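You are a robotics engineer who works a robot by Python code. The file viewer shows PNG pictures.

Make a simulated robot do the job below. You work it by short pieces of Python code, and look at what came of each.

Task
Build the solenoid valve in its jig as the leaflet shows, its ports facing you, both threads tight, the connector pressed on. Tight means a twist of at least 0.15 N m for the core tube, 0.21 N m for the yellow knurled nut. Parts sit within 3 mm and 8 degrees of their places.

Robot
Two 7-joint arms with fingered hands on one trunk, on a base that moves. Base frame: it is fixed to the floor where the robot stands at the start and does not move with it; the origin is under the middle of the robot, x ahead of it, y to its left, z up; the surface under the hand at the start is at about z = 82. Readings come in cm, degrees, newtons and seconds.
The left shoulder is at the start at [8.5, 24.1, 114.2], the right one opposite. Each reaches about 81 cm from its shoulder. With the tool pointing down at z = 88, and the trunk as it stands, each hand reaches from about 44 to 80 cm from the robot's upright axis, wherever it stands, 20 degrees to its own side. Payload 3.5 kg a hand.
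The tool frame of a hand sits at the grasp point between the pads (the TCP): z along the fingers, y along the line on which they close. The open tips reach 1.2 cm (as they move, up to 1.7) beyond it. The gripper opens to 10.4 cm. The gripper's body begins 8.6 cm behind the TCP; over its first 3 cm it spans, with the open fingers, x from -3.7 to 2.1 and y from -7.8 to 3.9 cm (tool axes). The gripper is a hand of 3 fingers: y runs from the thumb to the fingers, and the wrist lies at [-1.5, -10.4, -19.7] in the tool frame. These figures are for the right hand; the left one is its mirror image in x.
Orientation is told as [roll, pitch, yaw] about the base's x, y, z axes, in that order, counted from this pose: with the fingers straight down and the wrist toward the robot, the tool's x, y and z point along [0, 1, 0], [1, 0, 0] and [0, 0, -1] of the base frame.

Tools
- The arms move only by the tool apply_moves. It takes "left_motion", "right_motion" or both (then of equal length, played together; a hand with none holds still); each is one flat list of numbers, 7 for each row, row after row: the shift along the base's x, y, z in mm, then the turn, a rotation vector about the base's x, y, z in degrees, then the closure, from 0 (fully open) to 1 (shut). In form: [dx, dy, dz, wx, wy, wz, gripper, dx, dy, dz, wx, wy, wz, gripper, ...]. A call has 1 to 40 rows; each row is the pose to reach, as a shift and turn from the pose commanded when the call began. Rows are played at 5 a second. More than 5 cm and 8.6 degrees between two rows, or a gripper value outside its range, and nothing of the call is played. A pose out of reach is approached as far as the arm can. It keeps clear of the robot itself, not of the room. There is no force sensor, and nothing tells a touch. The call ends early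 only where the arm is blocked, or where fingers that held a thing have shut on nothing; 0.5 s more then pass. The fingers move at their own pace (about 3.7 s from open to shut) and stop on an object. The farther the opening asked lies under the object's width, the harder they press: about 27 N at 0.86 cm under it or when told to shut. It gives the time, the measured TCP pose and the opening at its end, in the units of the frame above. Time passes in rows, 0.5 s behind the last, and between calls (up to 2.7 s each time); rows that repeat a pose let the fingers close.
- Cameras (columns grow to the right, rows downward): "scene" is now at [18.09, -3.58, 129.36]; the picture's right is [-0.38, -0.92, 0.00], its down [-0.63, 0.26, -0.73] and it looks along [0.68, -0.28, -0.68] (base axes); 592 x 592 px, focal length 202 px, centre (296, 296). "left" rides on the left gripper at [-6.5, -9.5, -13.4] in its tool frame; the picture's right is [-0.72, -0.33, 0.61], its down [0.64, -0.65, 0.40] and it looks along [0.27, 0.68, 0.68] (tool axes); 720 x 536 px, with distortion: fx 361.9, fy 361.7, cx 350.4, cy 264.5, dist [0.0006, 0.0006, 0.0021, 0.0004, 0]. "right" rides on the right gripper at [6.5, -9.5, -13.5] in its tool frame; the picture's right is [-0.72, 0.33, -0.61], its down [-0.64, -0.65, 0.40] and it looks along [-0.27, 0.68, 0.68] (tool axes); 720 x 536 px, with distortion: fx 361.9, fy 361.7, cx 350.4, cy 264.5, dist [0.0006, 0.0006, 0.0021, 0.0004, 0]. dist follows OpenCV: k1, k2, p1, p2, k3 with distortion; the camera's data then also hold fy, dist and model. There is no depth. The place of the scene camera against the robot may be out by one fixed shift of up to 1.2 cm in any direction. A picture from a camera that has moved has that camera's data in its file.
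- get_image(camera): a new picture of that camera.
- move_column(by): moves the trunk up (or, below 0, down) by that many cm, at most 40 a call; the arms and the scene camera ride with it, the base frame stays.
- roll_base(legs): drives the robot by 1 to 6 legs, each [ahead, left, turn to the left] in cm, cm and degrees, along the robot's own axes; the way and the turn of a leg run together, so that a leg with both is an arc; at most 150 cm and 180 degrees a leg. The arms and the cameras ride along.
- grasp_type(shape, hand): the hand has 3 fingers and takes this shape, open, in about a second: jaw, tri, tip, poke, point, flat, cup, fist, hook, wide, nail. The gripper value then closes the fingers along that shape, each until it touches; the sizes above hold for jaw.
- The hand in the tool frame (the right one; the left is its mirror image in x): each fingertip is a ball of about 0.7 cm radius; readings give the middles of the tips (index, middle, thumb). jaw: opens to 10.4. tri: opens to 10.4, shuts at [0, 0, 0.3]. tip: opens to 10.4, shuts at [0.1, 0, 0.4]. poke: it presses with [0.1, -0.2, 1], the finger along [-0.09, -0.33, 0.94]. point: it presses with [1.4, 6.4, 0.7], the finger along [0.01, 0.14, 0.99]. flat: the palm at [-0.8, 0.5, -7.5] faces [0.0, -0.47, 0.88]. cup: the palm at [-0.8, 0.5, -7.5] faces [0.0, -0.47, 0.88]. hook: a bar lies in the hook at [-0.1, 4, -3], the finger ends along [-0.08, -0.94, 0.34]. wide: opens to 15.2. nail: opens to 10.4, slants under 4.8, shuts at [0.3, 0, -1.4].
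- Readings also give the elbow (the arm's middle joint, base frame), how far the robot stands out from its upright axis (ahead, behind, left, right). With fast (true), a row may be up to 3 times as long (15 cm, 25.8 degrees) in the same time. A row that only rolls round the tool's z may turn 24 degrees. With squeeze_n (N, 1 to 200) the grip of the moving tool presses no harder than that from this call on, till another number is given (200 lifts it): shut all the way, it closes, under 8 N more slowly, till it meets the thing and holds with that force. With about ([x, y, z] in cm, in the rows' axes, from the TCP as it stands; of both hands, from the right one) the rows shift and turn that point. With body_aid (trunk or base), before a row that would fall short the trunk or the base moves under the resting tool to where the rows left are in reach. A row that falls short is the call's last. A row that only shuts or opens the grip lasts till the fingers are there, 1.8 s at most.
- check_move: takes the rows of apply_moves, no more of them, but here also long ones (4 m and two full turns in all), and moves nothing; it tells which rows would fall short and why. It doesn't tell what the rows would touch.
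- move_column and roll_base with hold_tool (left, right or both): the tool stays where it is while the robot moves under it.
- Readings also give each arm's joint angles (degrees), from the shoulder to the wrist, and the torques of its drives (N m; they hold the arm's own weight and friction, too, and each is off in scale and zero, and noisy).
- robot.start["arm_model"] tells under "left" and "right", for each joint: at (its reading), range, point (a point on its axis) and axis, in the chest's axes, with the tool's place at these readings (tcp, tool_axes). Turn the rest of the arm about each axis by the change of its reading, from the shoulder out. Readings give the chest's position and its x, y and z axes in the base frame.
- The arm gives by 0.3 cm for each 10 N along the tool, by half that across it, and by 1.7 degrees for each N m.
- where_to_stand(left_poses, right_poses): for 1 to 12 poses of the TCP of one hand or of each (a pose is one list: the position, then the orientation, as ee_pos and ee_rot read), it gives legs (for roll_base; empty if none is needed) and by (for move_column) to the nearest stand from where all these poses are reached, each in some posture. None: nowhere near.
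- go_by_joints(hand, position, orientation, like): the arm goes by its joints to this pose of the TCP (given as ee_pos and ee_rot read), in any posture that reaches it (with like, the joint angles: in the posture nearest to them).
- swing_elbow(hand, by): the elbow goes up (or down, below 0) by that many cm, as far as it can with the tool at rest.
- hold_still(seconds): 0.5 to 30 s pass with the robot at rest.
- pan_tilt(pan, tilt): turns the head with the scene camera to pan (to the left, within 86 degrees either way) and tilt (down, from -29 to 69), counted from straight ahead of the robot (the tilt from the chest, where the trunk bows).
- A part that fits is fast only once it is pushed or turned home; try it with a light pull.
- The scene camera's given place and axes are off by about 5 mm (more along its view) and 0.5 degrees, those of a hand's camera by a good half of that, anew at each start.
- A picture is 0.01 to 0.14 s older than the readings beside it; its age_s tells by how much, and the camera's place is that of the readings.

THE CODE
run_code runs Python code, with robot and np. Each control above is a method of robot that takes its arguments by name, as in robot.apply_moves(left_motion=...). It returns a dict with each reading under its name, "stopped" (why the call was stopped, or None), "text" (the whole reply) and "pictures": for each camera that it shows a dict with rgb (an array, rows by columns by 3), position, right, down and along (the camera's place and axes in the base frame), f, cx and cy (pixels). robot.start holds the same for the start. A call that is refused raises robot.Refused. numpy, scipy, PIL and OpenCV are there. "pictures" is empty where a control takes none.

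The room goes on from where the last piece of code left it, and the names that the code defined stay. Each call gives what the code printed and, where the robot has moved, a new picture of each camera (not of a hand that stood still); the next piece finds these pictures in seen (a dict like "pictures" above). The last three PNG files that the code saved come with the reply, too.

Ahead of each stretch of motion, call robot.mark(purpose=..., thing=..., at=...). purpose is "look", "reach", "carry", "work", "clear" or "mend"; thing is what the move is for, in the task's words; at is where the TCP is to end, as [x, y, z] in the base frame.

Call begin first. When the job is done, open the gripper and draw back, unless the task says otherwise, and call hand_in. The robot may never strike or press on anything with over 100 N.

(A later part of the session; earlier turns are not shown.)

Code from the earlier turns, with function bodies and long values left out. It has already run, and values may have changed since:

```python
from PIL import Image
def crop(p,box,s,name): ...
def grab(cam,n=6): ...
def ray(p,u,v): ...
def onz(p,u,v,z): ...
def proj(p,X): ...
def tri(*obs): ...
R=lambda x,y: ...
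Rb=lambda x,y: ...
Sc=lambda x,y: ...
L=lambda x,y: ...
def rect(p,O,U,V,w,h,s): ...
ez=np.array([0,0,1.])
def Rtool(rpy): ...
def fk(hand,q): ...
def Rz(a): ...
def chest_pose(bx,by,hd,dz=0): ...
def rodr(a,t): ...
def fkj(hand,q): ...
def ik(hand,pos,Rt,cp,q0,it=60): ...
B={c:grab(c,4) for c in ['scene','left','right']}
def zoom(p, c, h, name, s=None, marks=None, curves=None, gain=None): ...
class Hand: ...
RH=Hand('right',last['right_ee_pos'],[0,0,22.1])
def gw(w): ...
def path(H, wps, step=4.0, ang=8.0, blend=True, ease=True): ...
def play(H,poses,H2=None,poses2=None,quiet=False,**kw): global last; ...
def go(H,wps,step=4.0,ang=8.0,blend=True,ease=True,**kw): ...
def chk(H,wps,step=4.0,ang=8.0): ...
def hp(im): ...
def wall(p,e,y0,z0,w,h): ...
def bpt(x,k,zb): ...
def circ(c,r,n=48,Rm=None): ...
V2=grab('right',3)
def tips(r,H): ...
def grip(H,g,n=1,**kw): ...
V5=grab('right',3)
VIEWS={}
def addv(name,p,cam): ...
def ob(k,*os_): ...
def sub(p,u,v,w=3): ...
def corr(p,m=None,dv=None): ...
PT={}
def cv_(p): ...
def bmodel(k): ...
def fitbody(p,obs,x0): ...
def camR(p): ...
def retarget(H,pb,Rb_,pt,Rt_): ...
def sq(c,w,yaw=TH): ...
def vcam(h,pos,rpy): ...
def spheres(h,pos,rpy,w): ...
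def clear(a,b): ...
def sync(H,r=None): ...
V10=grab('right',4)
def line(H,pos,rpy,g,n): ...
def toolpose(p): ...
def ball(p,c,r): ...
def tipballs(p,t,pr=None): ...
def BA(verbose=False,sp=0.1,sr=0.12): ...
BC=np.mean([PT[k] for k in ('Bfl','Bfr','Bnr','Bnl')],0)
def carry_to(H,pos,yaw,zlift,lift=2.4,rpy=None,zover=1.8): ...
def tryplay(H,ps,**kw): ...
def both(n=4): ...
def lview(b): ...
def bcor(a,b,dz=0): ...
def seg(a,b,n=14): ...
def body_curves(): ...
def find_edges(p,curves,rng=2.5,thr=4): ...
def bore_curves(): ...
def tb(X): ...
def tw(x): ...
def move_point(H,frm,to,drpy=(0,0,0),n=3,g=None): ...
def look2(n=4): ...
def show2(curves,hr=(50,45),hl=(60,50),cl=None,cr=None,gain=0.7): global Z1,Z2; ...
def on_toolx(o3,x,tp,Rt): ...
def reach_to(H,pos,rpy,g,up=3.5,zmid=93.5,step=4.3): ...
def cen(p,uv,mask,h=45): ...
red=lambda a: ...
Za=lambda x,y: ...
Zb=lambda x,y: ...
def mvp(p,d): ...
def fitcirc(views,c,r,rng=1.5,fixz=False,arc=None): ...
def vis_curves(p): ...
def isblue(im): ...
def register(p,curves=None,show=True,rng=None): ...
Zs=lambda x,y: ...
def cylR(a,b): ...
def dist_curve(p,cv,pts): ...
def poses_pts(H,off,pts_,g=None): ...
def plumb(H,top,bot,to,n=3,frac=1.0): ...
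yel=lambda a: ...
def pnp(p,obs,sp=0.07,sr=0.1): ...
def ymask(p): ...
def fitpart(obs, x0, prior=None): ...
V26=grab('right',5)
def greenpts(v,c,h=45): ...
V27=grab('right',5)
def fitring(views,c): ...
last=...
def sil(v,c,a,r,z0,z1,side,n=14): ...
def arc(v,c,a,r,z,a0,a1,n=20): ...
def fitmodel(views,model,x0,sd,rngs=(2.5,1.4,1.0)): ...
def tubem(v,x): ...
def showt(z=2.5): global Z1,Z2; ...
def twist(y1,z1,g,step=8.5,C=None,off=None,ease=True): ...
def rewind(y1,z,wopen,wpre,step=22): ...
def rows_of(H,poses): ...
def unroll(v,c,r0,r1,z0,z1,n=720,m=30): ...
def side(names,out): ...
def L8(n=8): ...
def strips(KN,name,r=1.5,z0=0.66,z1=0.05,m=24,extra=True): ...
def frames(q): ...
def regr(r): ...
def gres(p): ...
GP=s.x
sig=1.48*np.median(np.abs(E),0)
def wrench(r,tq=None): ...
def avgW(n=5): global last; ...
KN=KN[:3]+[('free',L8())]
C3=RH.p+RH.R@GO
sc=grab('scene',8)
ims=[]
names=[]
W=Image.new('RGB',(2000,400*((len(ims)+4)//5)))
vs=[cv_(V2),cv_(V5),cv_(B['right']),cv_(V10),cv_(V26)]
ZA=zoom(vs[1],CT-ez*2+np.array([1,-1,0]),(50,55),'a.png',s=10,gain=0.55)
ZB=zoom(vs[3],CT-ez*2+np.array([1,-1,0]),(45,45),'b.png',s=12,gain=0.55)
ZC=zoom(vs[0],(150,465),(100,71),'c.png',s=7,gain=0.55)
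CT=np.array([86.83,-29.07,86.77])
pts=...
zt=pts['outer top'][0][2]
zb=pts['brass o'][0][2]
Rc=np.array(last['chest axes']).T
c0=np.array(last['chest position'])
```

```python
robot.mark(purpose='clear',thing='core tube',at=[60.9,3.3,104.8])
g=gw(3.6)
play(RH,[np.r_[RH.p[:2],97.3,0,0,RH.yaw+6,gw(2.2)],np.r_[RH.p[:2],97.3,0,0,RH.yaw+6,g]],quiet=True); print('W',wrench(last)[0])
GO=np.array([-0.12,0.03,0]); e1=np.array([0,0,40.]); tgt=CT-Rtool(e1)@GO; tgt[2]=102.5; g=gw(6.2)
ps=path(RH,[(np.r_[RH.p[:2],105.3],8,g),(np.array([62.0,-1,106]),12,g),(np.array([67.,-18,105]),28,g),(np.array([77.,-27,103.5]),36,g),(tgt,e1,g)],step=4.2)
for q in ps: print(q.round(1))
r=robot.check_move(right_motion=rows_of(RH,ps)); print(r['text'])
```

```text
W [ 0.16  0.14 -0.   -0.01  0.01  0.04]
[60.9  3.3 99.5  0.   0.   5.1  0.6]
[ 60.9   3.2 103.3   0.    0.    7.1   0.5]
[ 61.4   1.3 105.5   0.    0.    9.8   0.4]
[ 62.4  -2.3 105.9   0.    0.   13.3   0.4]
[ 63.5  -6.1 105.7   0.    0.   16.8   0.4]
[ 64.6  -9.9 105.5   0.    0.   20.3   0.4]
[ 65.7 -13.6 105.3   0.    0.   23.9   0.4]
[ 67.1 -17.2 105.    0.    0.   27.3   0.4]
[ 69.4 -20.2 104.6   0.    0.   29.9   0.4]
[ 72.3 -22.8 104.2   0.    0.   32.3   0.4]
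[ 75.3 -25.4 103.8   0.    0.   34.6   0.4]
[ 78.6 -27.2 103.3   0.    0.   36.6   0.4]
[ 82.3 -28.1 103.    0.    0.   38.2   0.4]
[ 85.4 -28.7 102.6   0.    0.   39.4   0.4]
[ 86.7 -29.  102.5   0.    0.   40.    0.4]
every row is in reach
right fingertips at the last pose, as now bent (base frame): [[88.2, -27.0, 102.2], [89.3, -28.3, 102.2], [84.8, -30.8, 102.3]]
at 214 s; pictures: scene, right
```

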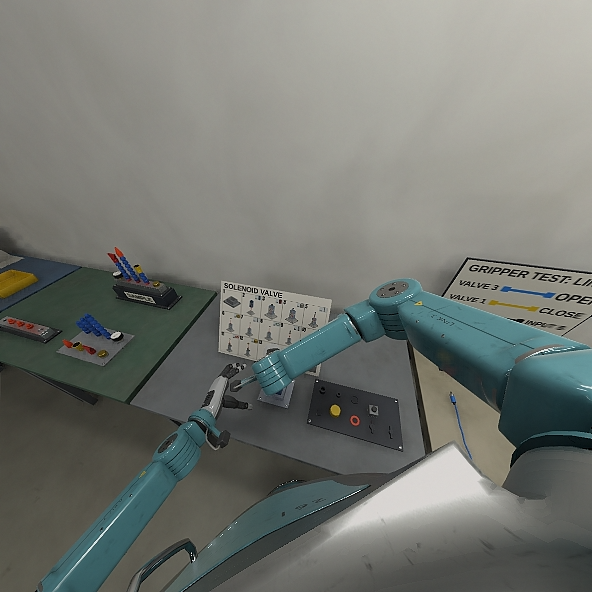

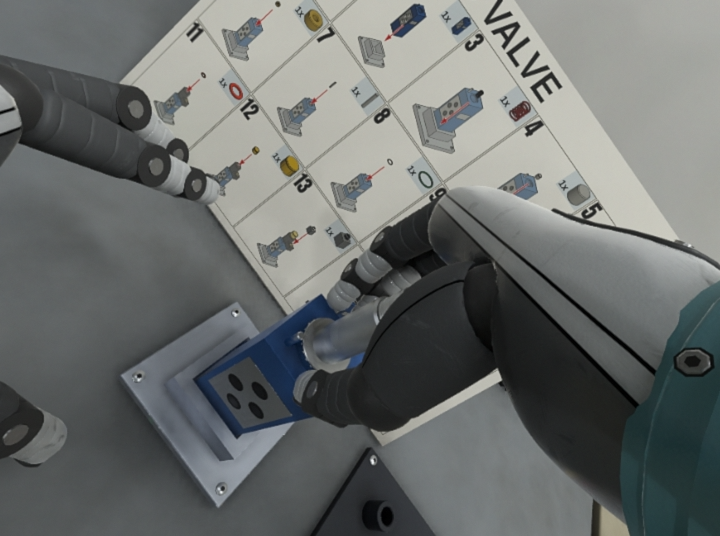

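```python
w=avgW(3); KN.append(('rel',L8()))
strips([KN[0],KN[1],KN[3],KN[4],KN[5],KN[6]],'a.png')
def ribphase(v):
    u=unroll(v,BC,1.5,1.5,0.64,0.52,n=1440,m=6).mean((0,2)); a=np.arange(1440)/4; m=(a>=120)&(a<180); s_=u[m]-np.convolve(u,np.ones(60)/60,'same')[m]
    z=(s_*np.exp(1j*np.radians(a[m])*24)).sum(); return round(float(np.degrees(np.angle(z))/24%15),2),int(abs(z))
def bodyyaw(v):
    cs=vis_curves(v); 
    def model(v,x): return [(c-BC)@Rz(x[3]).T+BC+x[:3] for c in cs]
    return fitmodel([v],model,np.zeros(4),np.array([.1,.1,.1,3]),rngs=(1.2,))
for k,v in KN: print(k,ribphase(v)); bodyyaw(v)
```

```text
each Tz [0.04, -0.02, -0.02, 0.02] sd [0.17 0.16 0.06 0.07 0.01 0.02 0.03]
W [ 0.08  0.26  0.14 -0.01  0.01  0.  ]
end4 (7.5, 581)
fit [-0.01 -0.02  0.01 -0.74] n [77] sd [0.02 0.01 0.01 0.09] med 0.52
open (6.31, 803)
fit [ 0.   -0.   -0.   -0.07] n [77] sd [0.02 0.01 0.01 0.09] med 0.52
grip (5.75, 688)
fit [ 0.01 -0.   -0.01  0.1 ] n [63] sd [0.02 0.01 0.01 0.1 ] med 0.39
free (5.99, 635)
fit [-0.    0.    0.01  0.04] n [69] sd [0.02 0.01 0.01 0.09] med 0.46
14 (5.86, 1077)
fit [ 0.03 -0.01 -0.01  0.04] n [69] sd [0.02 0.01 0.01 0.09] med 0.45
-2 (4.71, 595)
fit [ 0.04 -0.01 -0.02  0.05] n [68] sd [0.02 0.01 0.01 0.1 ] med 0.44
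rel (6.31, 534)
fit [ 0.01 -0.01 -0.01 -0.05] n [69] sd [0.02 0.01 0.01 0.09] med 0.38
at 216 s; pictures: scene, a.png
```

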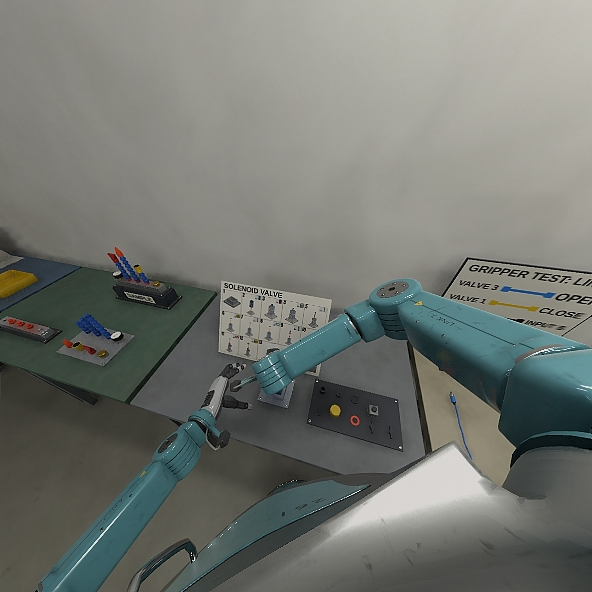

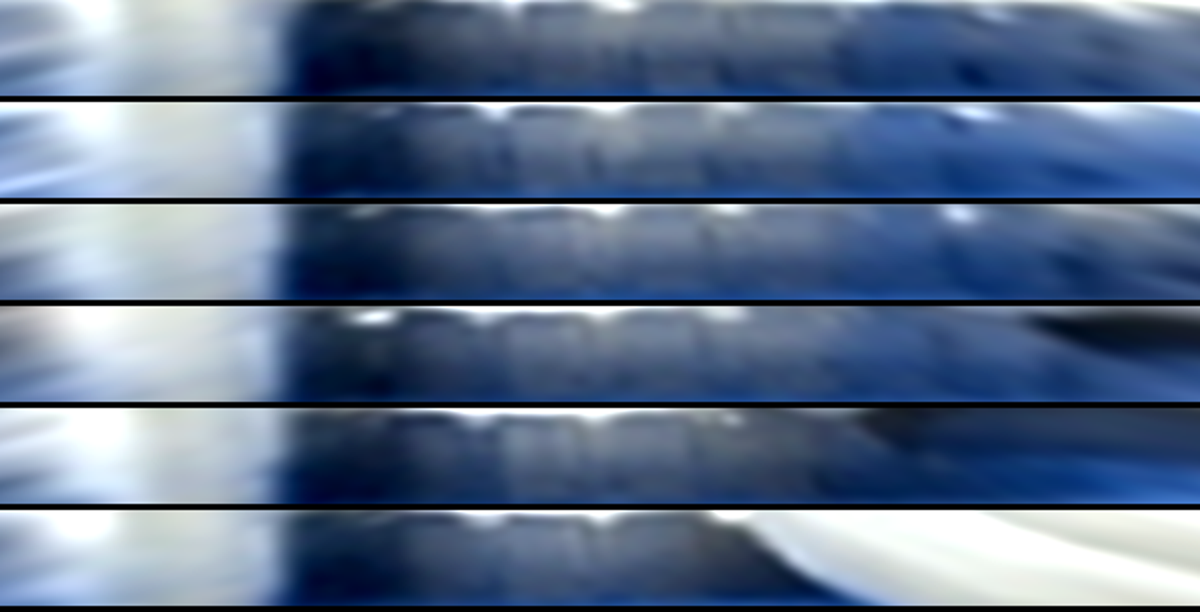

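```python
GU=np.array([0.22,0.03,0]); t=C3-Rtool([0,0,24])@GU; t[2]=99.05
robot.mark(purpose='work',thing='core tube',at=list(t))
ps=path(RH,[(np.r_[RH.p[:2],98.6],[8,0,7],None),(t,[45,0,24],gw(3.0))],ang=8.2)
tryplay(RH,ps); print('W',wrench(last))
vr,vl=look2(); tp,Rt=toolpose(vr); at=(BC-tp)@Rtool([0,0,24]); print('axis in yaw frame',at)
zoom(vl,tw([0,0,3.5]),(110,105),'b.png',s=4,gain=0.7)
```

```text
right t 218.1 cmd [60.99  3.01 99.05 45.    0.   24.    0.71] 
   meas [61.03, 3.02, 99.1] [45.3, 0.0, 24.0] w 3.02 
   tips [[0.64, 2.27, 0.46], [-1.06, 2.22, 0.39], [0.02, -2.3, 0.33]] 
   q [50.4, 47.8, -96.1, 100.3, -11.5, -16.8, 133.3] tq [9.7, 2.91, 4.95, 1.28, -0.31, 0.32, 0.04] elbow [53.63, -38.05, 126.68]
W (array([ 0.18, -0.49, -1.65,  0.01,  0.02,  0.06]), array([0.42, 0.89, 1.34, 0.08, 0.08, 0.07]))
reg right 31 [-0.02  0.02 -0.03 -0.    0.01  0.03] med px 0.1
reg left 53 [ 0.01  0.04  0.04 -0.01  0.    0.03] med px 0.19
axis in yaw frame [ 0.13 -0.    3.61]
b.png origin 417 93 scale 4
at 218 s; pictures: scene, right, b.png
```

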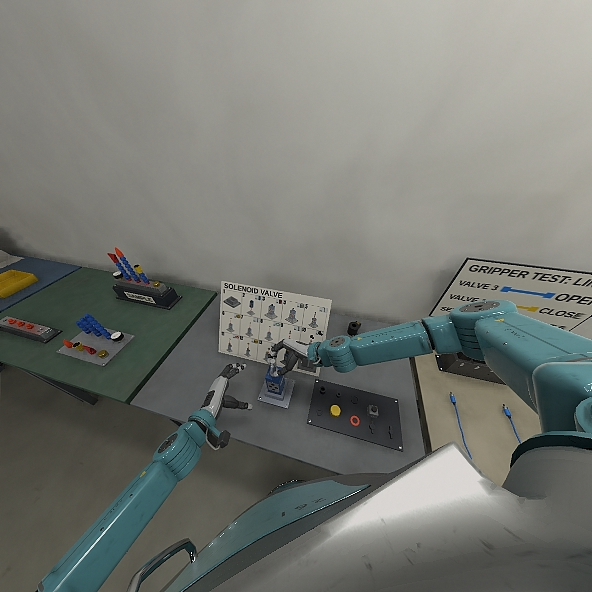

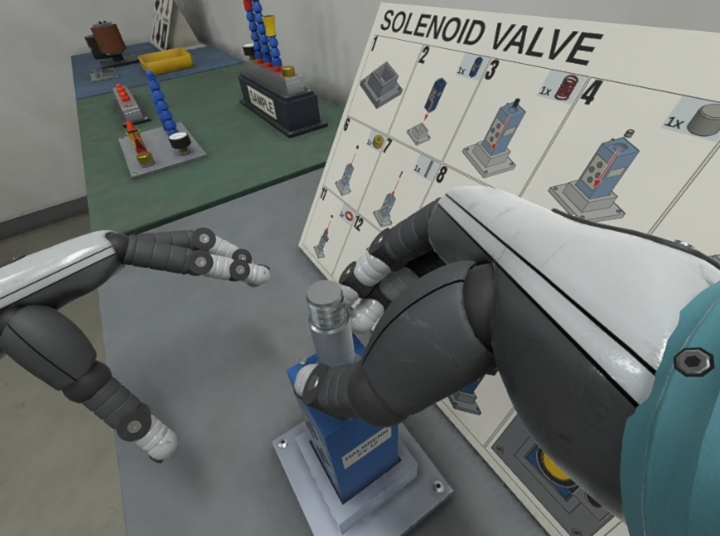

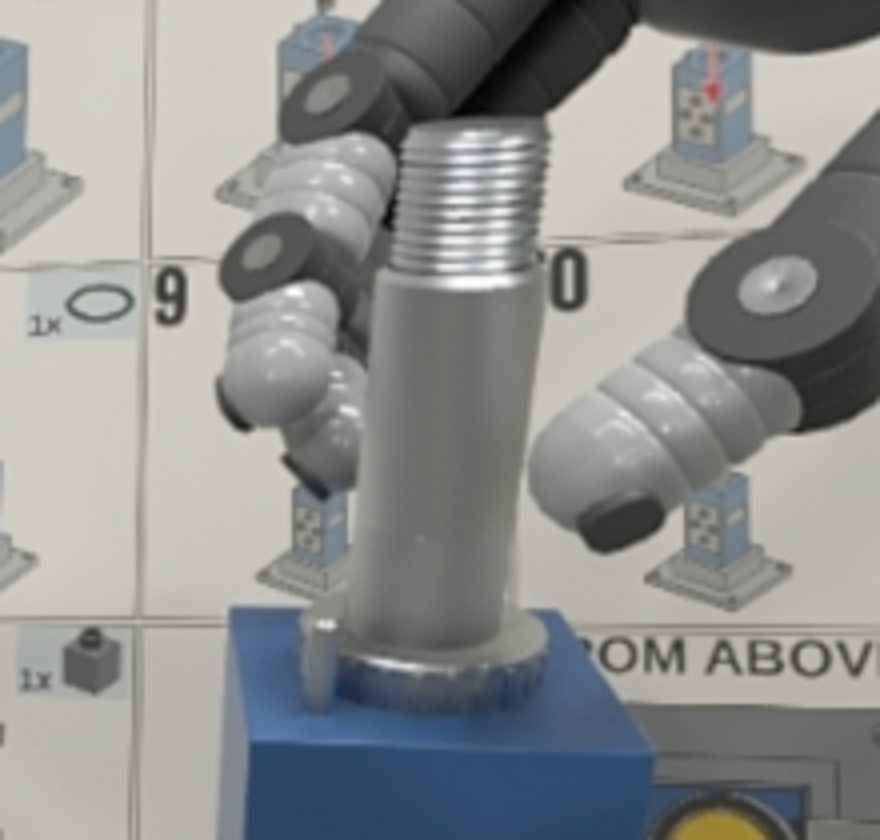

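```python
t=RH.p+Rtool([0,0,24])@np.array([-0.1,-0.02,0]); C4=t+Rtool([0,0,24])@GU
ps=[np.r_[t,45,0,24,gw(2.4)],np.r_[t,45,0,24,1.0]]+[np.r_[C4-Rtool([0,0,y])@GU,45,0,y,1.0] for y in (16,8,0)]
tryplay(RH,ps,squeeze_n=25); w=avgW(1); print(last['right_fingertips']); KN.append(('tilt',L8())); print(ribphase(KN[-1][1]))
zoom(lview(KN[-1][1]),tw([0,0,3.5]),(110,105),'b.png',s=4,gain=0.7,curves=body_curves())
```

```text
right t 220.4 cmd [60.92  2.9  99.05 45.    0.    0.    1.  ] 
   meas [60.94, 2.98, 99.2] [45.2, 0.1, 0.4] w 1.56 
   tips [[0.72, 1.37, 0.3], [-1.08, 1.27, 0.36], [-0.13, -1.19, 0.09]] 
   q [38.1, 44.3, -87.5, 109.4, -18.7, -47.9, 143.0] tq [7.97, 2.83, 4.68, 0.92, -0.61, -0.5, 0.08] elbow [50.62, -38.16, 122.7]
each Tz [0.18, 0.14] sd [0.38 0.57 0.35 0.   0.04 0.03 0.03]
W [-1.31  2.68  1.23 -0.02  0.01  0.16]
[[0.72, 1.37, 0.3], [-1.13, 1.32, 0.32], [-0.13, -1.19, 0.09]]
(4.46, 964)
b.png origin 416 92 scale 4
at 221 s; pictures: scene, right, b.png
```

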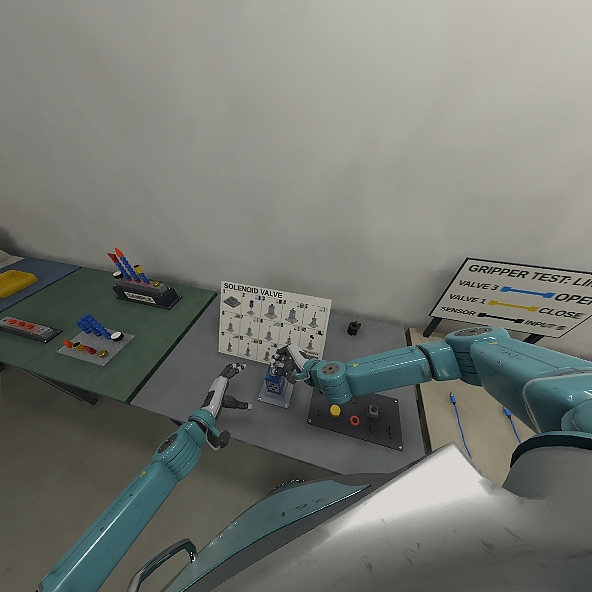

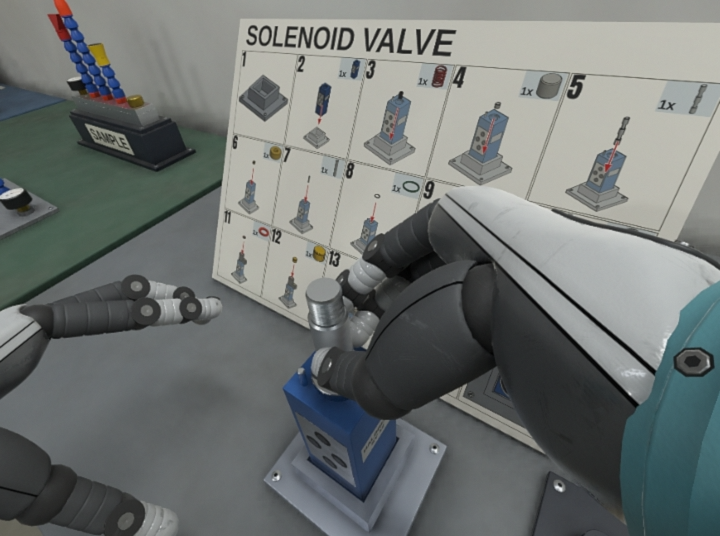

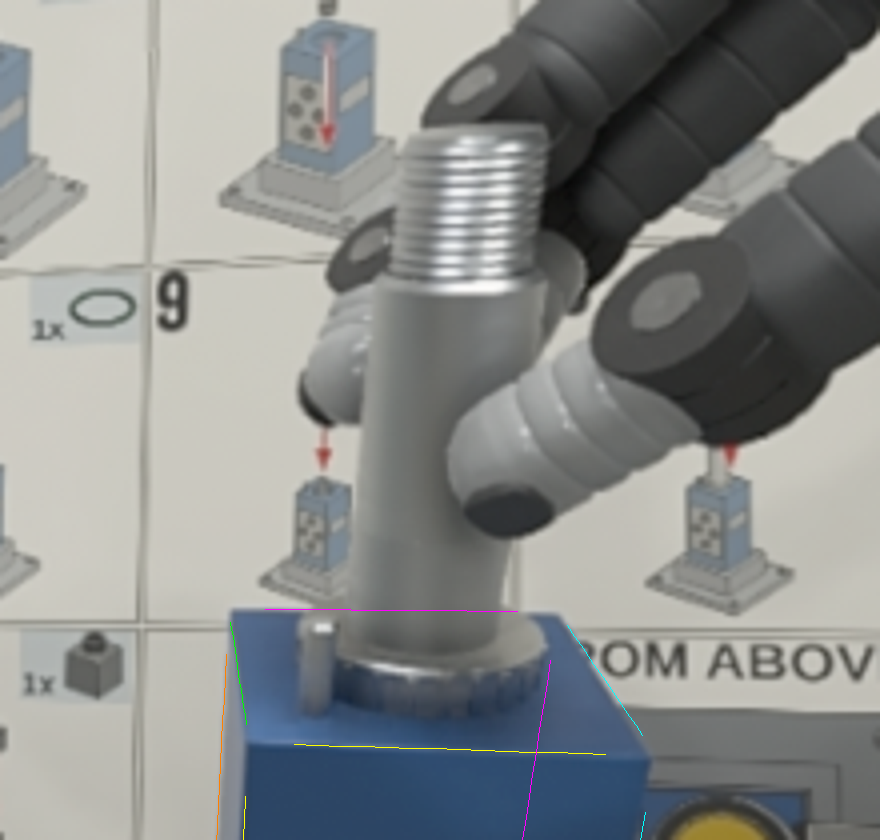

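```python
def wv(r,tq):
    Y,J=regr(r); Rt=Rtool(r['right_ee_rot']); J=np.vstack([Rt@J[:3],Rt@J[3:]]); e=(np.array(tq)-GP[35:42])/(1+GP[28:35])-Y@GP[:28]
    A=J.T/sig[:,None]; pri=np.diag(1/np.array([5,5,10,.08,.08,1.])); C=np.linalg.inv(A.T@A+pri@pri); return (C@A.T@(e/sig)).round(2)
print('before',wv(last,last['right_joint torques']))
play(RH,[np.r_[C4-Rtool([0,0,y])@GU,45,0,y,1.0] for y in (-7,-14)]); print('load',wv(last,last['right_joint torques']))
KN.append(('tilt2',L8())); print(ribphase(KN[-1][1]))
last=robot.hold_still(seconds=0.5); print('load',wv(last,last['right_joint torques']))
robot.mark(purpose='clear',thing='core tube',at=[60.9,3.0,104.8])
grip(RH,gw(3.6),1,quiet=True); print('free',wv(last,last['right_joint torques']))
KN.append(('rel2',L8())); print(ribphase(KN[-1][1]))
strips([KN[0],KN[1]]+KN[-4:],'a.png')
zoom(lview(KN[-1][1]),tw([0,0,3.5]),(110,105),'b.png',s=4,gain=0.7,curves=body_curves())
```

```text
before [ 2.03 -0.59 -1.72  0.02  0.01 -0.18]
right t 221.7 cmd [ 60.87   2.92  99.05  45.     0.   -14.     1.  ] 
   meas [60.78, 2.93, 99.1] [45.2, 0.1, -13.8] w 1.53 
   tips [[0.74, 1.38, 0.39], [-1.23, 1.33, 0.46], [-0.22, -1.14, 0.01]] 
   q [33.3, 38.4, -84.9, 110.7, -21.3, -65.6, 147.7] tq [7.89, 2.52, 4.53, 0.93, -0.84, -0.54, 0.16] elbow [49.23, -36.07, 120.06]
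load [ 3.59  1.03 -2.4   0.02 -0.02 -0.34]
(1.37, 695)
load [ 2.99 -0.34 -1.87  0.03  0.01 -0.26]
free [-0.07  0.26  0.17 -0.01 -0.01 -0.05]
(1.93, 1069)
b.png origin 416 92 scale 4
at 223 s; pictures: scene, right, a.png, b.png
```

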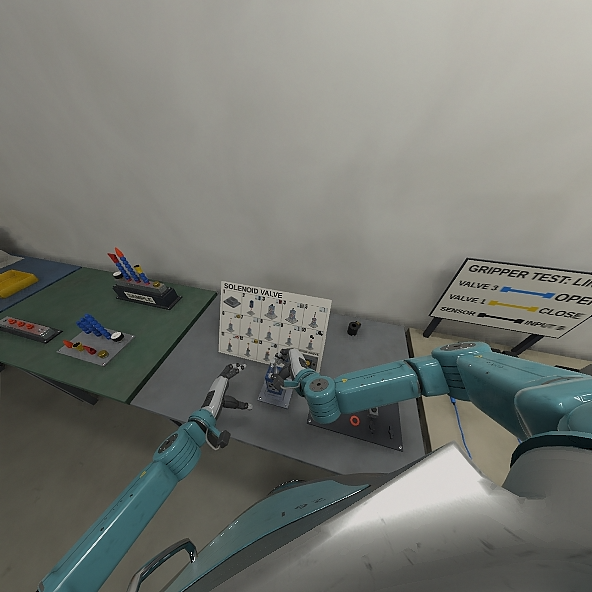

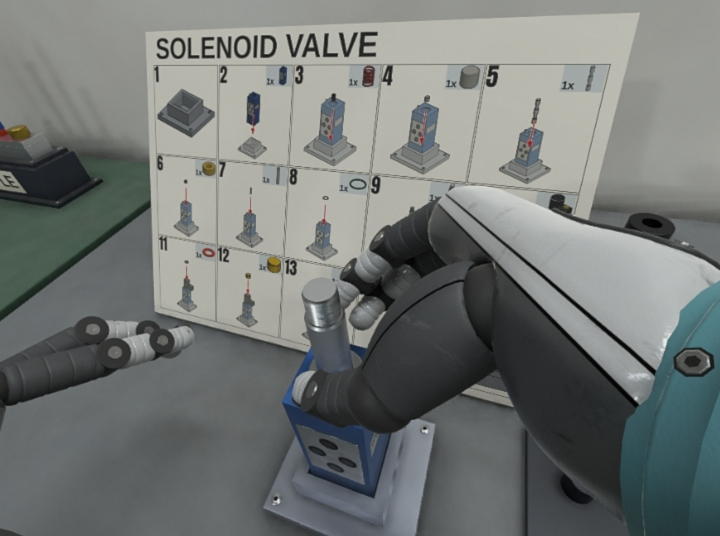

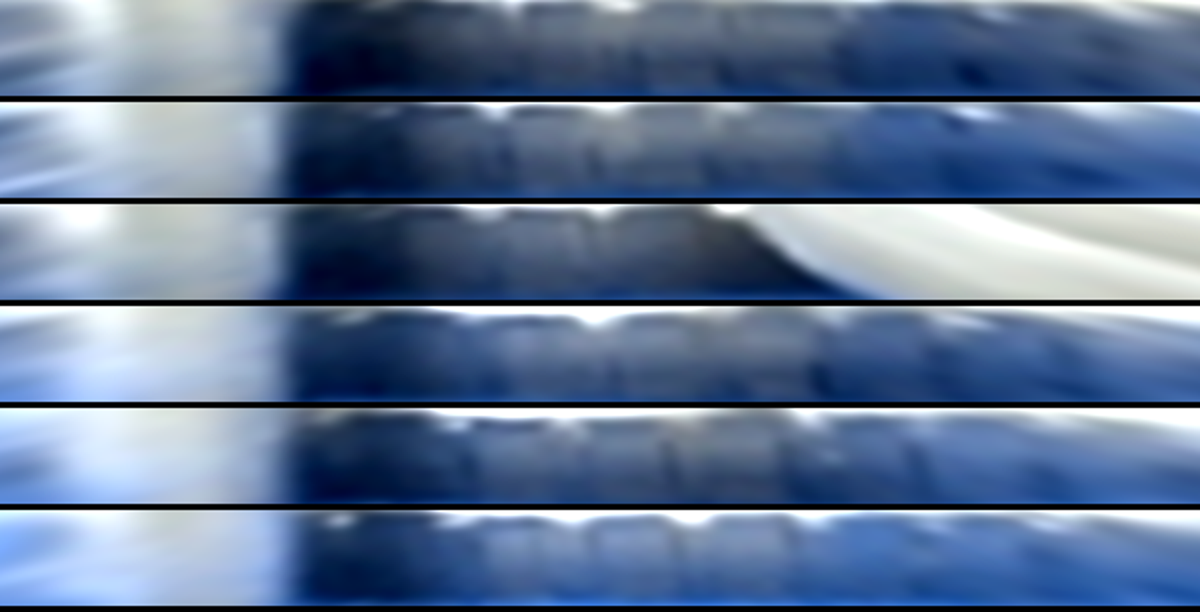

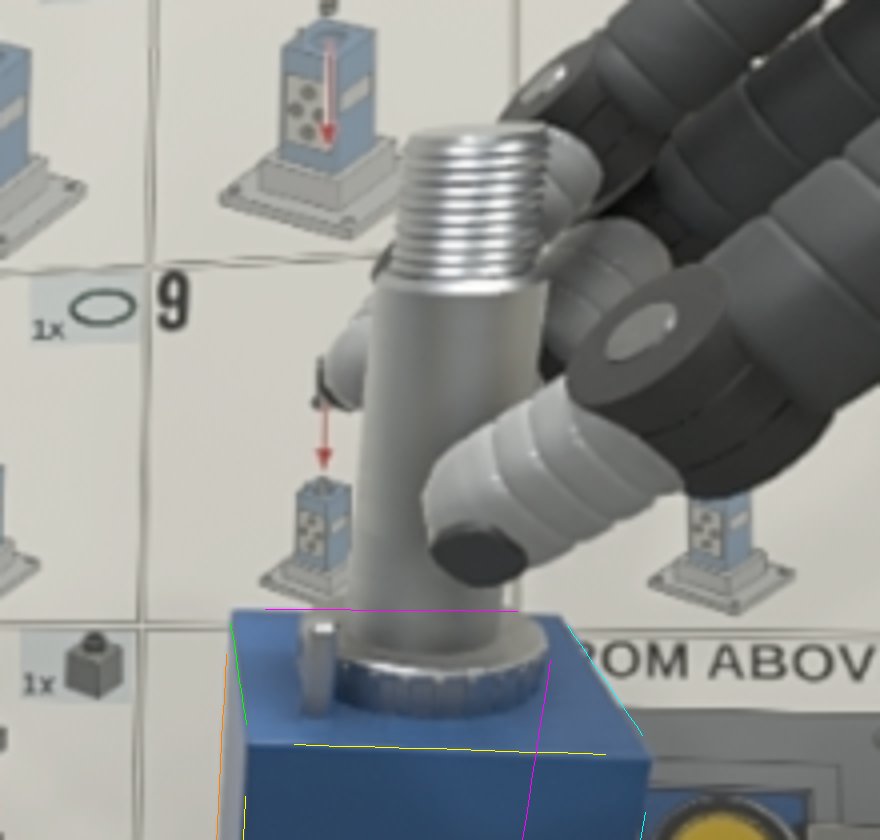

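```python
GO=np.array([-0.12,0.03,0]); e1=np.array([0,0,40.]); tgt=CT-Rtool(e1)@GO; tgt[2]=102.5; g=gw(6.2)
robot.mark(purpose='reach',thing='coil',at=[tgt[0],tgt[1],86.0])
u=Rtool([0,0,-14])[:,0]
ps=path(RH,[(RH.p-u*4+ez*1.0,[42,0,-12],g),(np.array([65.,-18,102.5]),[20,0,14],g),(np.array([77.,-27.5,102.5]),[6,0,32],g),(tgt,e1,g)],step=4.2)
for q in ps: print(q.round(1))
tryplay(RH,ps)
Lbefore=(last['left_ee_pos'],last['left_ee_rot'])
last=robot.move_column(by=-12,hold_tool='left'); print(last['text'])
sync(RH); print(Lbefore)
V31=grab('right',5); addv('V31',V31,'right'); v=cv_(V31)
Z=zoom(v,CT-ez*2,(90,70),'a.png',s=6,gain=0.6,curves=[circ(CT,2.18),circ(CT,0.97),circ(CT-ez*4.6,2.2)])
```

```text
[ 60.4   0.8  99.6  43.4   0.  -12.9   0.5]
[ 60.6  -3.  100.3  39.3   0.   -8.8   0.4]
[ 61.7  -6.8 100.9  34.4   0.   -3.1   0.4]
[ 62.8 -10.7 101.4  29.5   0.    2.8   0.4]
[ 63.9 -14.5 102.   24.5   0.    8.6   0.4]
[ 65.6 -18.  102.4  19.9   0.   14.2   0.4]
[ 68.4 -20.7 102.5  16.    0.   19.1   0.4]
[ 71.6 -23.2 102.5  12.3   0.   23.9   0.4]
[ 74.8 -25.7 102.5   8.6   0.   28.6   0.4]
[ 78.2 -27.5 102.5   5.4   0.   32.8   0.4]
[ 82.1 -28.3 102.5   2.8   0.   36.2   0.4]
[ 85.3 -28.8 102.5   0.9   0.   38.9   0.4]
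[ 86.7 -29.  102.5   0.    0.   40.    0.4]
right t 226.4 cmd [ 86.73 -29.   102.5    0.     0.    40.     0.4 ] 
   meas [86.74, -28.94, 102.73] [0.4, 0.1, 39.8] w 5.96 
   tips [[0.63, 3.87, 0.33], [-1.12, 3.81, 0.39], [-0.13, -3.87, 0.42]] 
   q [70.4, 58.3, -97.4, 54.8, 122.1, -31.3, -40.6] tq [11.84, 3.8, 4.22, -1.41, 0.14, 0.49, 0.07] elbow [55.58, -41.88, 134.76]
time: 228.9
left_ee_pos: [57.41, 11.68, 94.36]
left_ee_rot: [-41.9, -19.9, 17.8]
left_gripper_width: 10.38
left_shape: jaw
left_fingertips: [[-0.55, 5.8, 0.3], [1.03, 5.94, 0.38], [0.04, -5.92, 0.16]]
left_joint angles: [23.9, 36.9, -62.0, 114.8, -12.1, -31.9, 93.2]
left_joint torques: [3.83, 0.72, 5.31, 4.65, -0.39, 0.81, 0.21]
left_elbow: [17.33, 38.26, 105.73]
right_ee_pos: [86.71, -28.9, 90.56]
right_ee_rot: [0.2, 0.1, 39.8]
right_gripper_width: 5.96
right_shape: jaw
right_fingertips: [[0.63, 3.87, 0.33], [-1.12, 3.81, 0.39], [-0.13, -3.87, 0.42]]
right_joint angles: [43.5, 57.3, -44.4, 61.6, 86.4, -45.4, -30.7]
right_joint torques: [11.09, 7.0, 4.62, 0.31, 0.25, 0.6, -0.02]
right_elbow: [53.33, -43.02, 116.71]
trunk travel left (down, up): [-39.0, 36.4]
robot x, y, heading: [19.11, -4.45, 22.1]
stands out: [61.0, 24.0, 47.3, 57.8]
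chest position: [21.02, -3.6, 129.49]
chest axes: [[0.9248, 0.3744, -0.0671], [-0.3753, 0.9269, 0.0], [0.0621, 0.0252, 0.9977]]
head pan, tilt: [-22.4, 43.1]
sync right [ 86.66 -28.98  90.57] [ 0.29  0.13 39.82]
([57.43, 11.68, 94.3], [-41.9, -19.9, 17.8])
a.png origin 192 295 scale 6
at 229 s; pictures: scene, right, a.png
```

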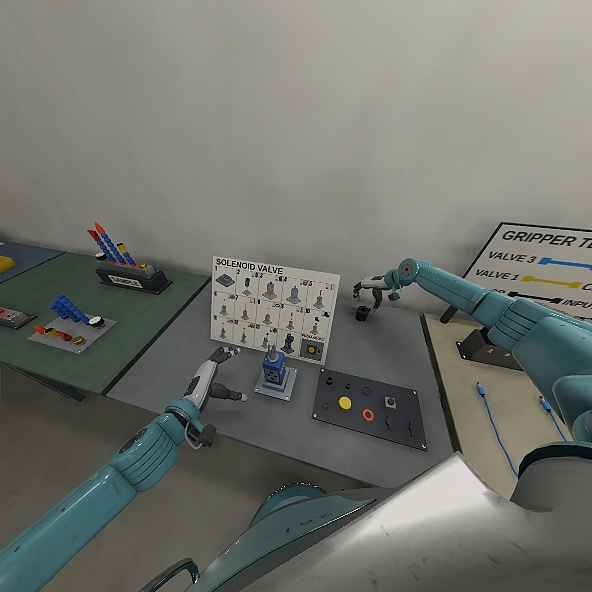

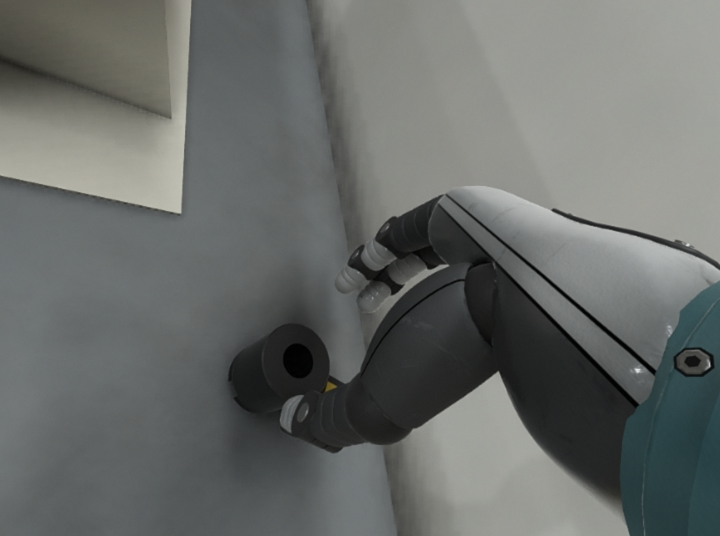

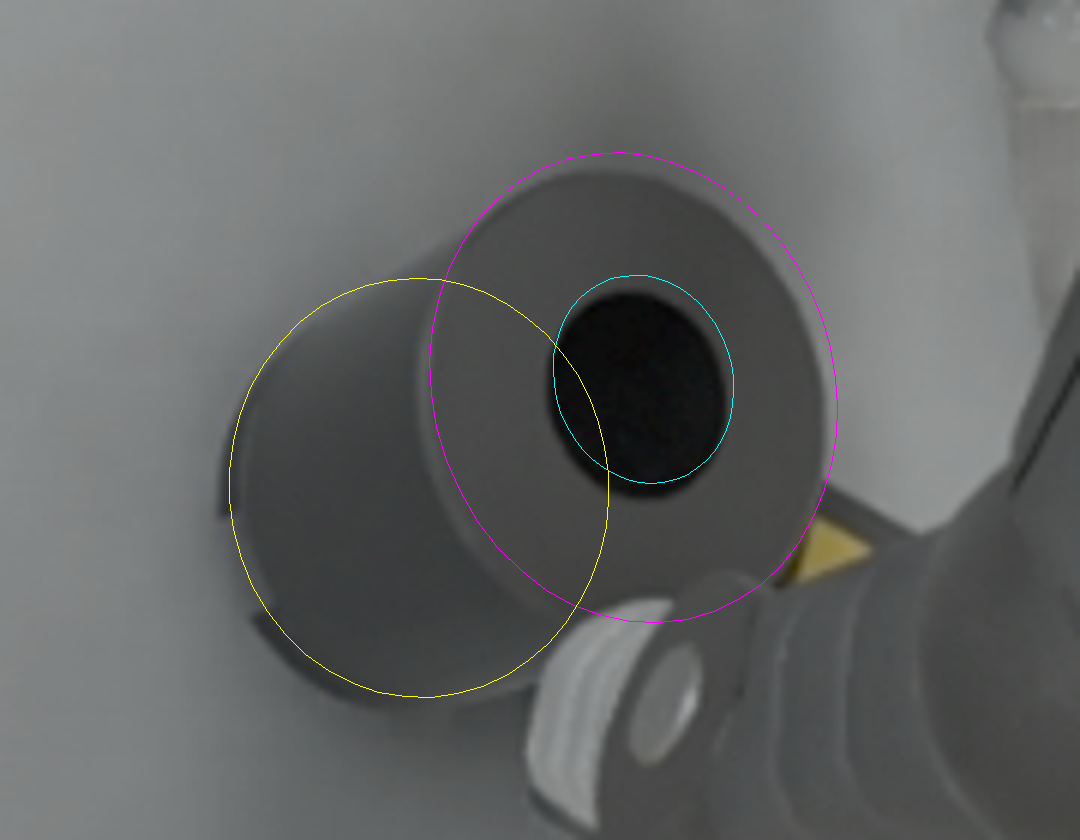

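```python
c=onz(*Z(637,396),86.77); xx,e=fitcirc([v],c,0.97,rng=2,fixz=True); print(c,xx,e); CT2=xx[:3]
tp,Rt=toolpose(v); print(tp,RH.p)
t=RH.p+(CT2-Rtool([0,0,40])@GO-tp); t[2]=85.6
ps=path(RH,[(t+ez*2.2,[0,0,40],None),(t,[0,0,40],gw(5.4))],step=1.8)
ps.append(np.r_[t,0,0,40,1.0])
tryplay(RH,ps,squeeze_n=15)
V32=grab('right',5); addv('V32',V32,'right')
robot.mark(purpose='carry',thing='coil',at=[61.0,3.3,99.3])
play(RH,line(RH,RH.p+ez*3.5,None,None,3))
V33=grab('right',5); addv('V33',V33,'right')
def coilcurves(T): return [circ(T,2.18),circ(T,0.97),circ(T-ez*4.6,2.2)]
v=cv_(V32); tp0,Rt0=toolpose(v); Z=zoom(v,(320,345),(90,70),'a.png',s=6,gain=0.6,curves=coilcurves(CT2)); CTt=(CT2-tp0)@Rt0; print(CTt)
v=cv_(V33); tp,Rt=toolpose(v); Z=zoom(v,(320,345),(90,70),'b.png',s=6,gain=0.6,curves=coilcurves(tp+Rt@CTt))
```

```text
[ 86.68 -29.21  86.77] [ 86.71 -29.19  86.77   0.96] 0.09
[ 86.59 -29.05  90.56] [ 86.66 -28.98  90.57]
right t 231.7 cmd [ 86.67 -29.05  85.6    0.     0.    40.     1.  ] 
   meas [86.69, -29.1, 85.68] [-0.1, -0.3, 39.7] w 3.66 
   tips [[0.58, 2.51, 0.38], [-1.09, 2.44, 0.32], [0.05, -2.69, 0.4]] 
   q [41.4, 51.1, -42.8, 51.6, 89.1, -41.7, -40.5] tq [11.24, 7.62, 4.25, 0.4, 0.15, 0.46, 0.03] elbow [53.51, -40.52, 114.64]
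right t 232.7 cmd [ 86.67 -29.05  89.1    0.     0.    40.     1.  ] 
   meas [86.68, -29.27, 89.07] [0.0, -0.3, 40.3] w 3.5 
   tips [[0.66, 2.38, 0.38], [-1.07, 2.42, 0.43], [0.01, -2.68, 0.31]] 
   q [42.0, 55.7, -42.9, 59.2, 87.0, -44.3, -34.2] tq [12.32, 8.07, 5.85, 1.19, 0.47, 0.7, 0.0] elbow [53.1, -42.24, 116.19]
a.png origin 230 275 scale 6
[ 0.11 -0.07 -1.16]
b.png origin 230 275 scale 6
at 233 s; pictures: scene, right, a.png, b.png
```

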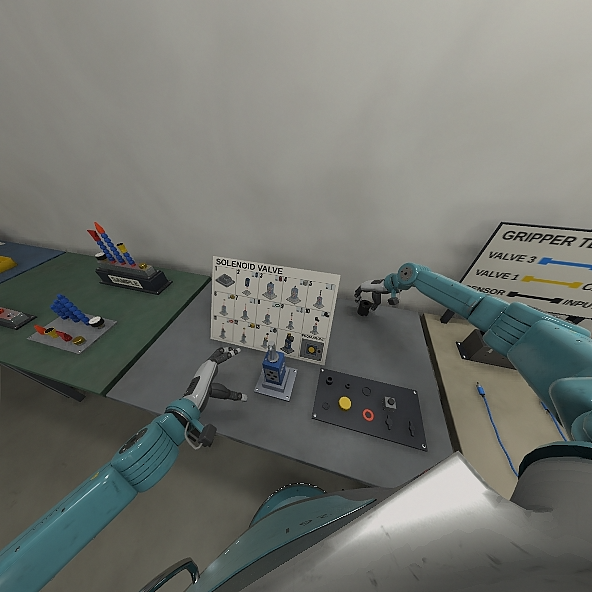

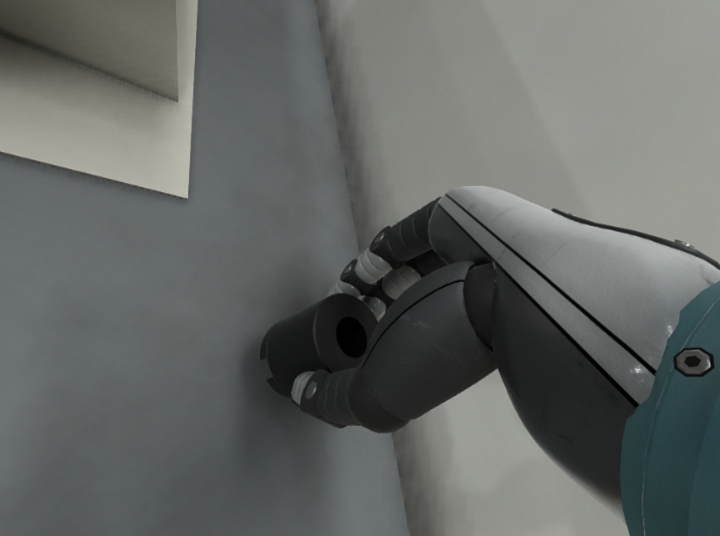

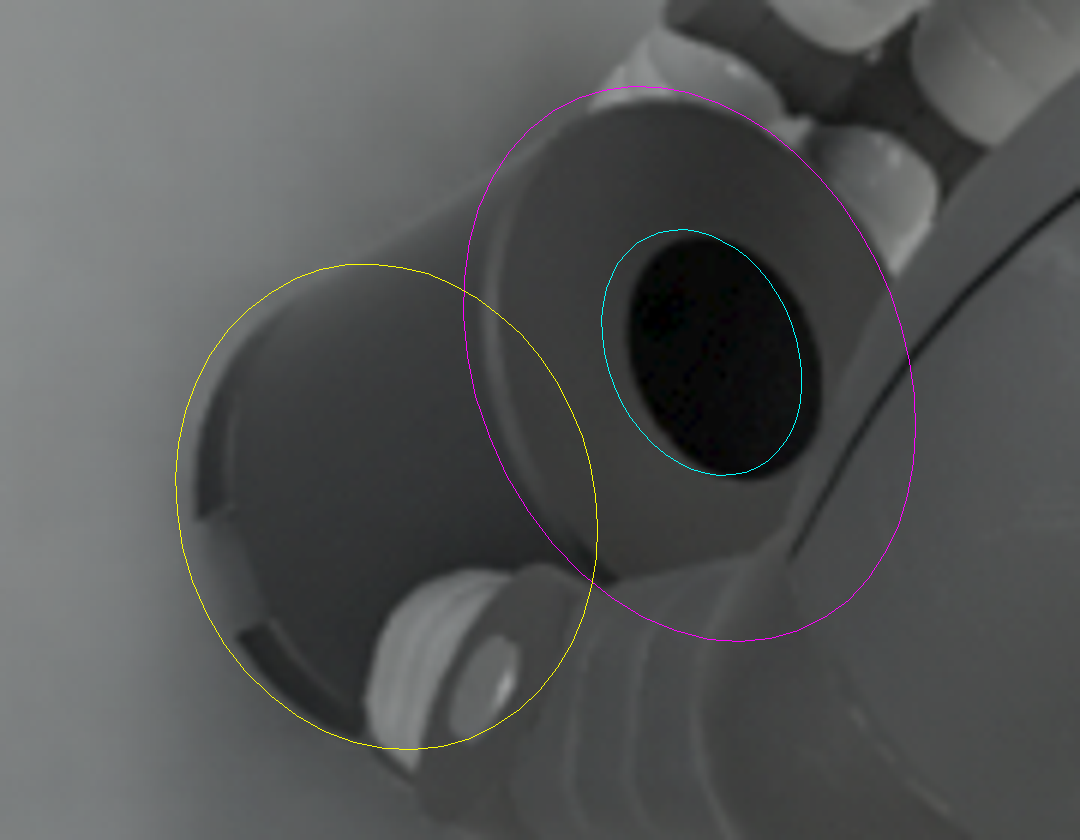

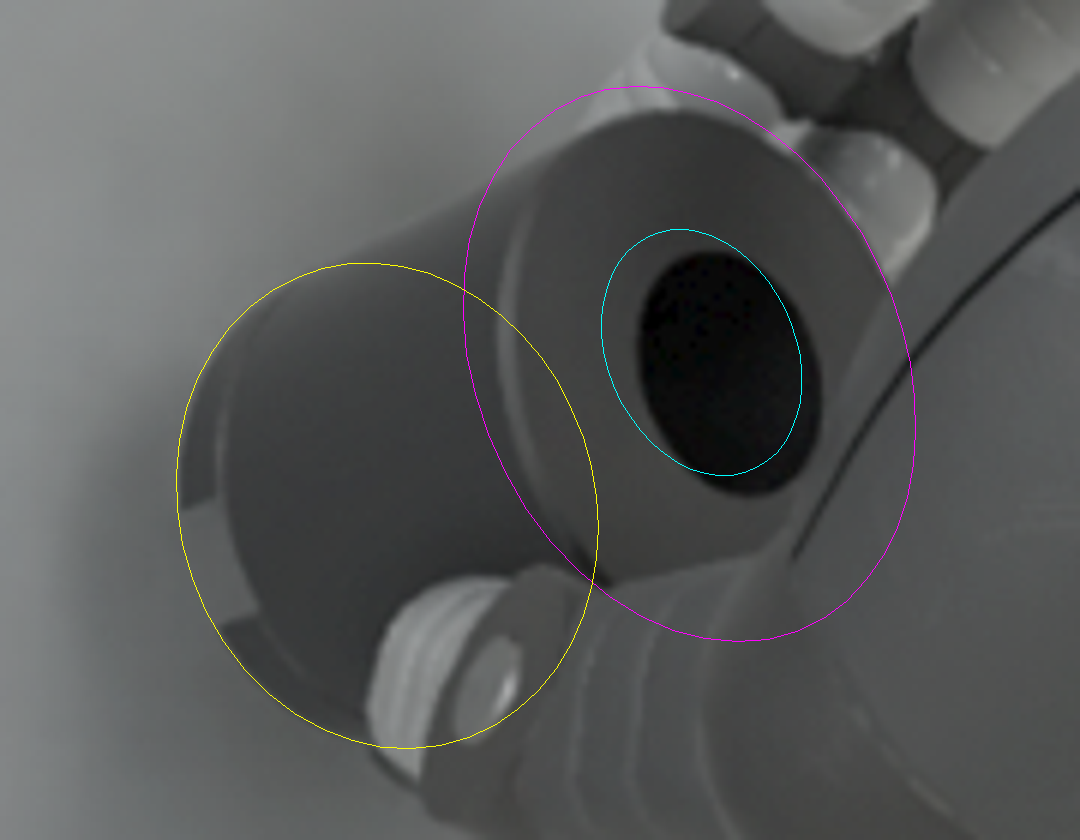

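```python
def coil_inhand(V,x0):
    v=cv_(V); tp,Rt=toolpose(v)
    def model(v,x):
        c=tp+Rt@x[:3]; a=Rt@np.array([np.sin(np.radians(x[3])),np.sin(np.radians(x[4])),-1]); a/=np.linalg.norm(a)
        return [arc(v,c,a,0.96,0,-180,120,40),arc(v,c,a,2.17,0,-165,-95,16),arc(v,c,a,2.2,-4.6,-60,-12,14),arc(v,c,a,2.2,-4.6,32,52,8),sil(v,c,a,2.2,-3.6,-1.6,-1,10)]
    x=fitmodel([v],model,np.array(x0,float),np.array([.3,.3,.05,10,10]),rngs=(3,2,1.2))
    zoom(v,(320,345),(90,70),'a.png',s=6,gain=0.6,curves=model(v,x)); return x
x0=coil_inhand(V32,[-0.1,0.05,-1.16,0,0]); x1=coil_inhand(V33,[-0.2,0.02,-1.16,-4,0]); print(wrench(last)[0])
```

```text
fit [-0.11  0.03 -1.11 -0.36  0.92] n [86] sd [0.01 0.01 0.02 0.12 0.12] med 0.62
a.png origin 230 275 scale 6
fit [-0.22 -0.02 -1.08 -4.04  0.72] n [88] sd [0.01 0.01 0.02 0.12 0.12] med 0.58
a.png origin 230 275 scale 6
[ 0.16 -0.07 -3.49  0.    0.01 -0.06]
at 233 s; pictures: a.png
```

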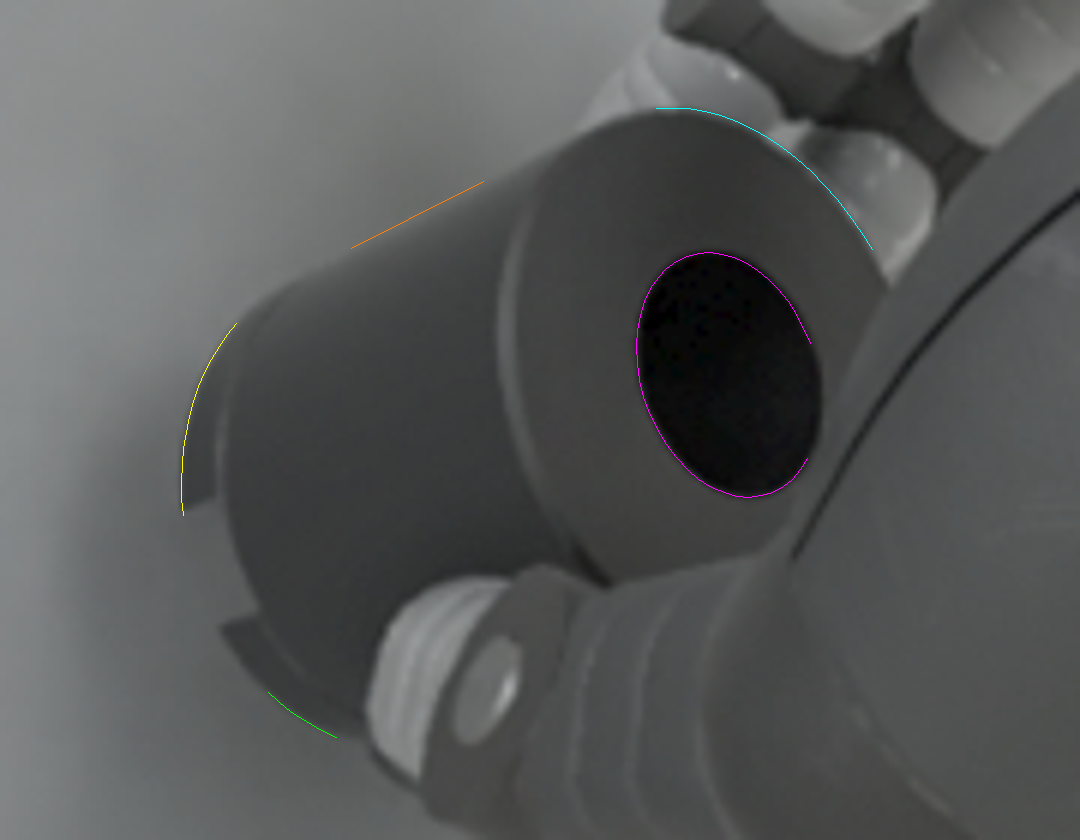

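```python
play(RH,line(RH,RH.p+ez*1.5,None,1.0,2),squeeze_n=25)
V34=grab('right',5); addv('V34',V34,'right'); x2=coil_inhand(V34,x1)
```

```text
right t 233.5 cmd [ 86.67 -29.05  90.6    0.     0.    40.     1.  ] 
   meas [86.65, -29.21, 90.79] [0.1, -0.4, 40.4] w 3.28 
   tips [[0.66, 2.38, 0.38], [-1.07, 2.42, 0.43], [-0.01, -2.65, 0.27]] 
   q [42.4, 57.4, -42.8, 62.2, 86.2, -45.6, -31.5] tq [11.45, 8.42, 6.09, 1.28, 0.4, 0.77, 0.03] elbow [52.92, -42.95, 116.53]
fit [-0.27  0.01 -1.06 -4.99  0.77] n [88] sd [0.01 0.01 0.02 0.12 0.12] med 0.61
a.png origin 230 275 scale 6
at 234 s; pictures: scene, right, a.png
```

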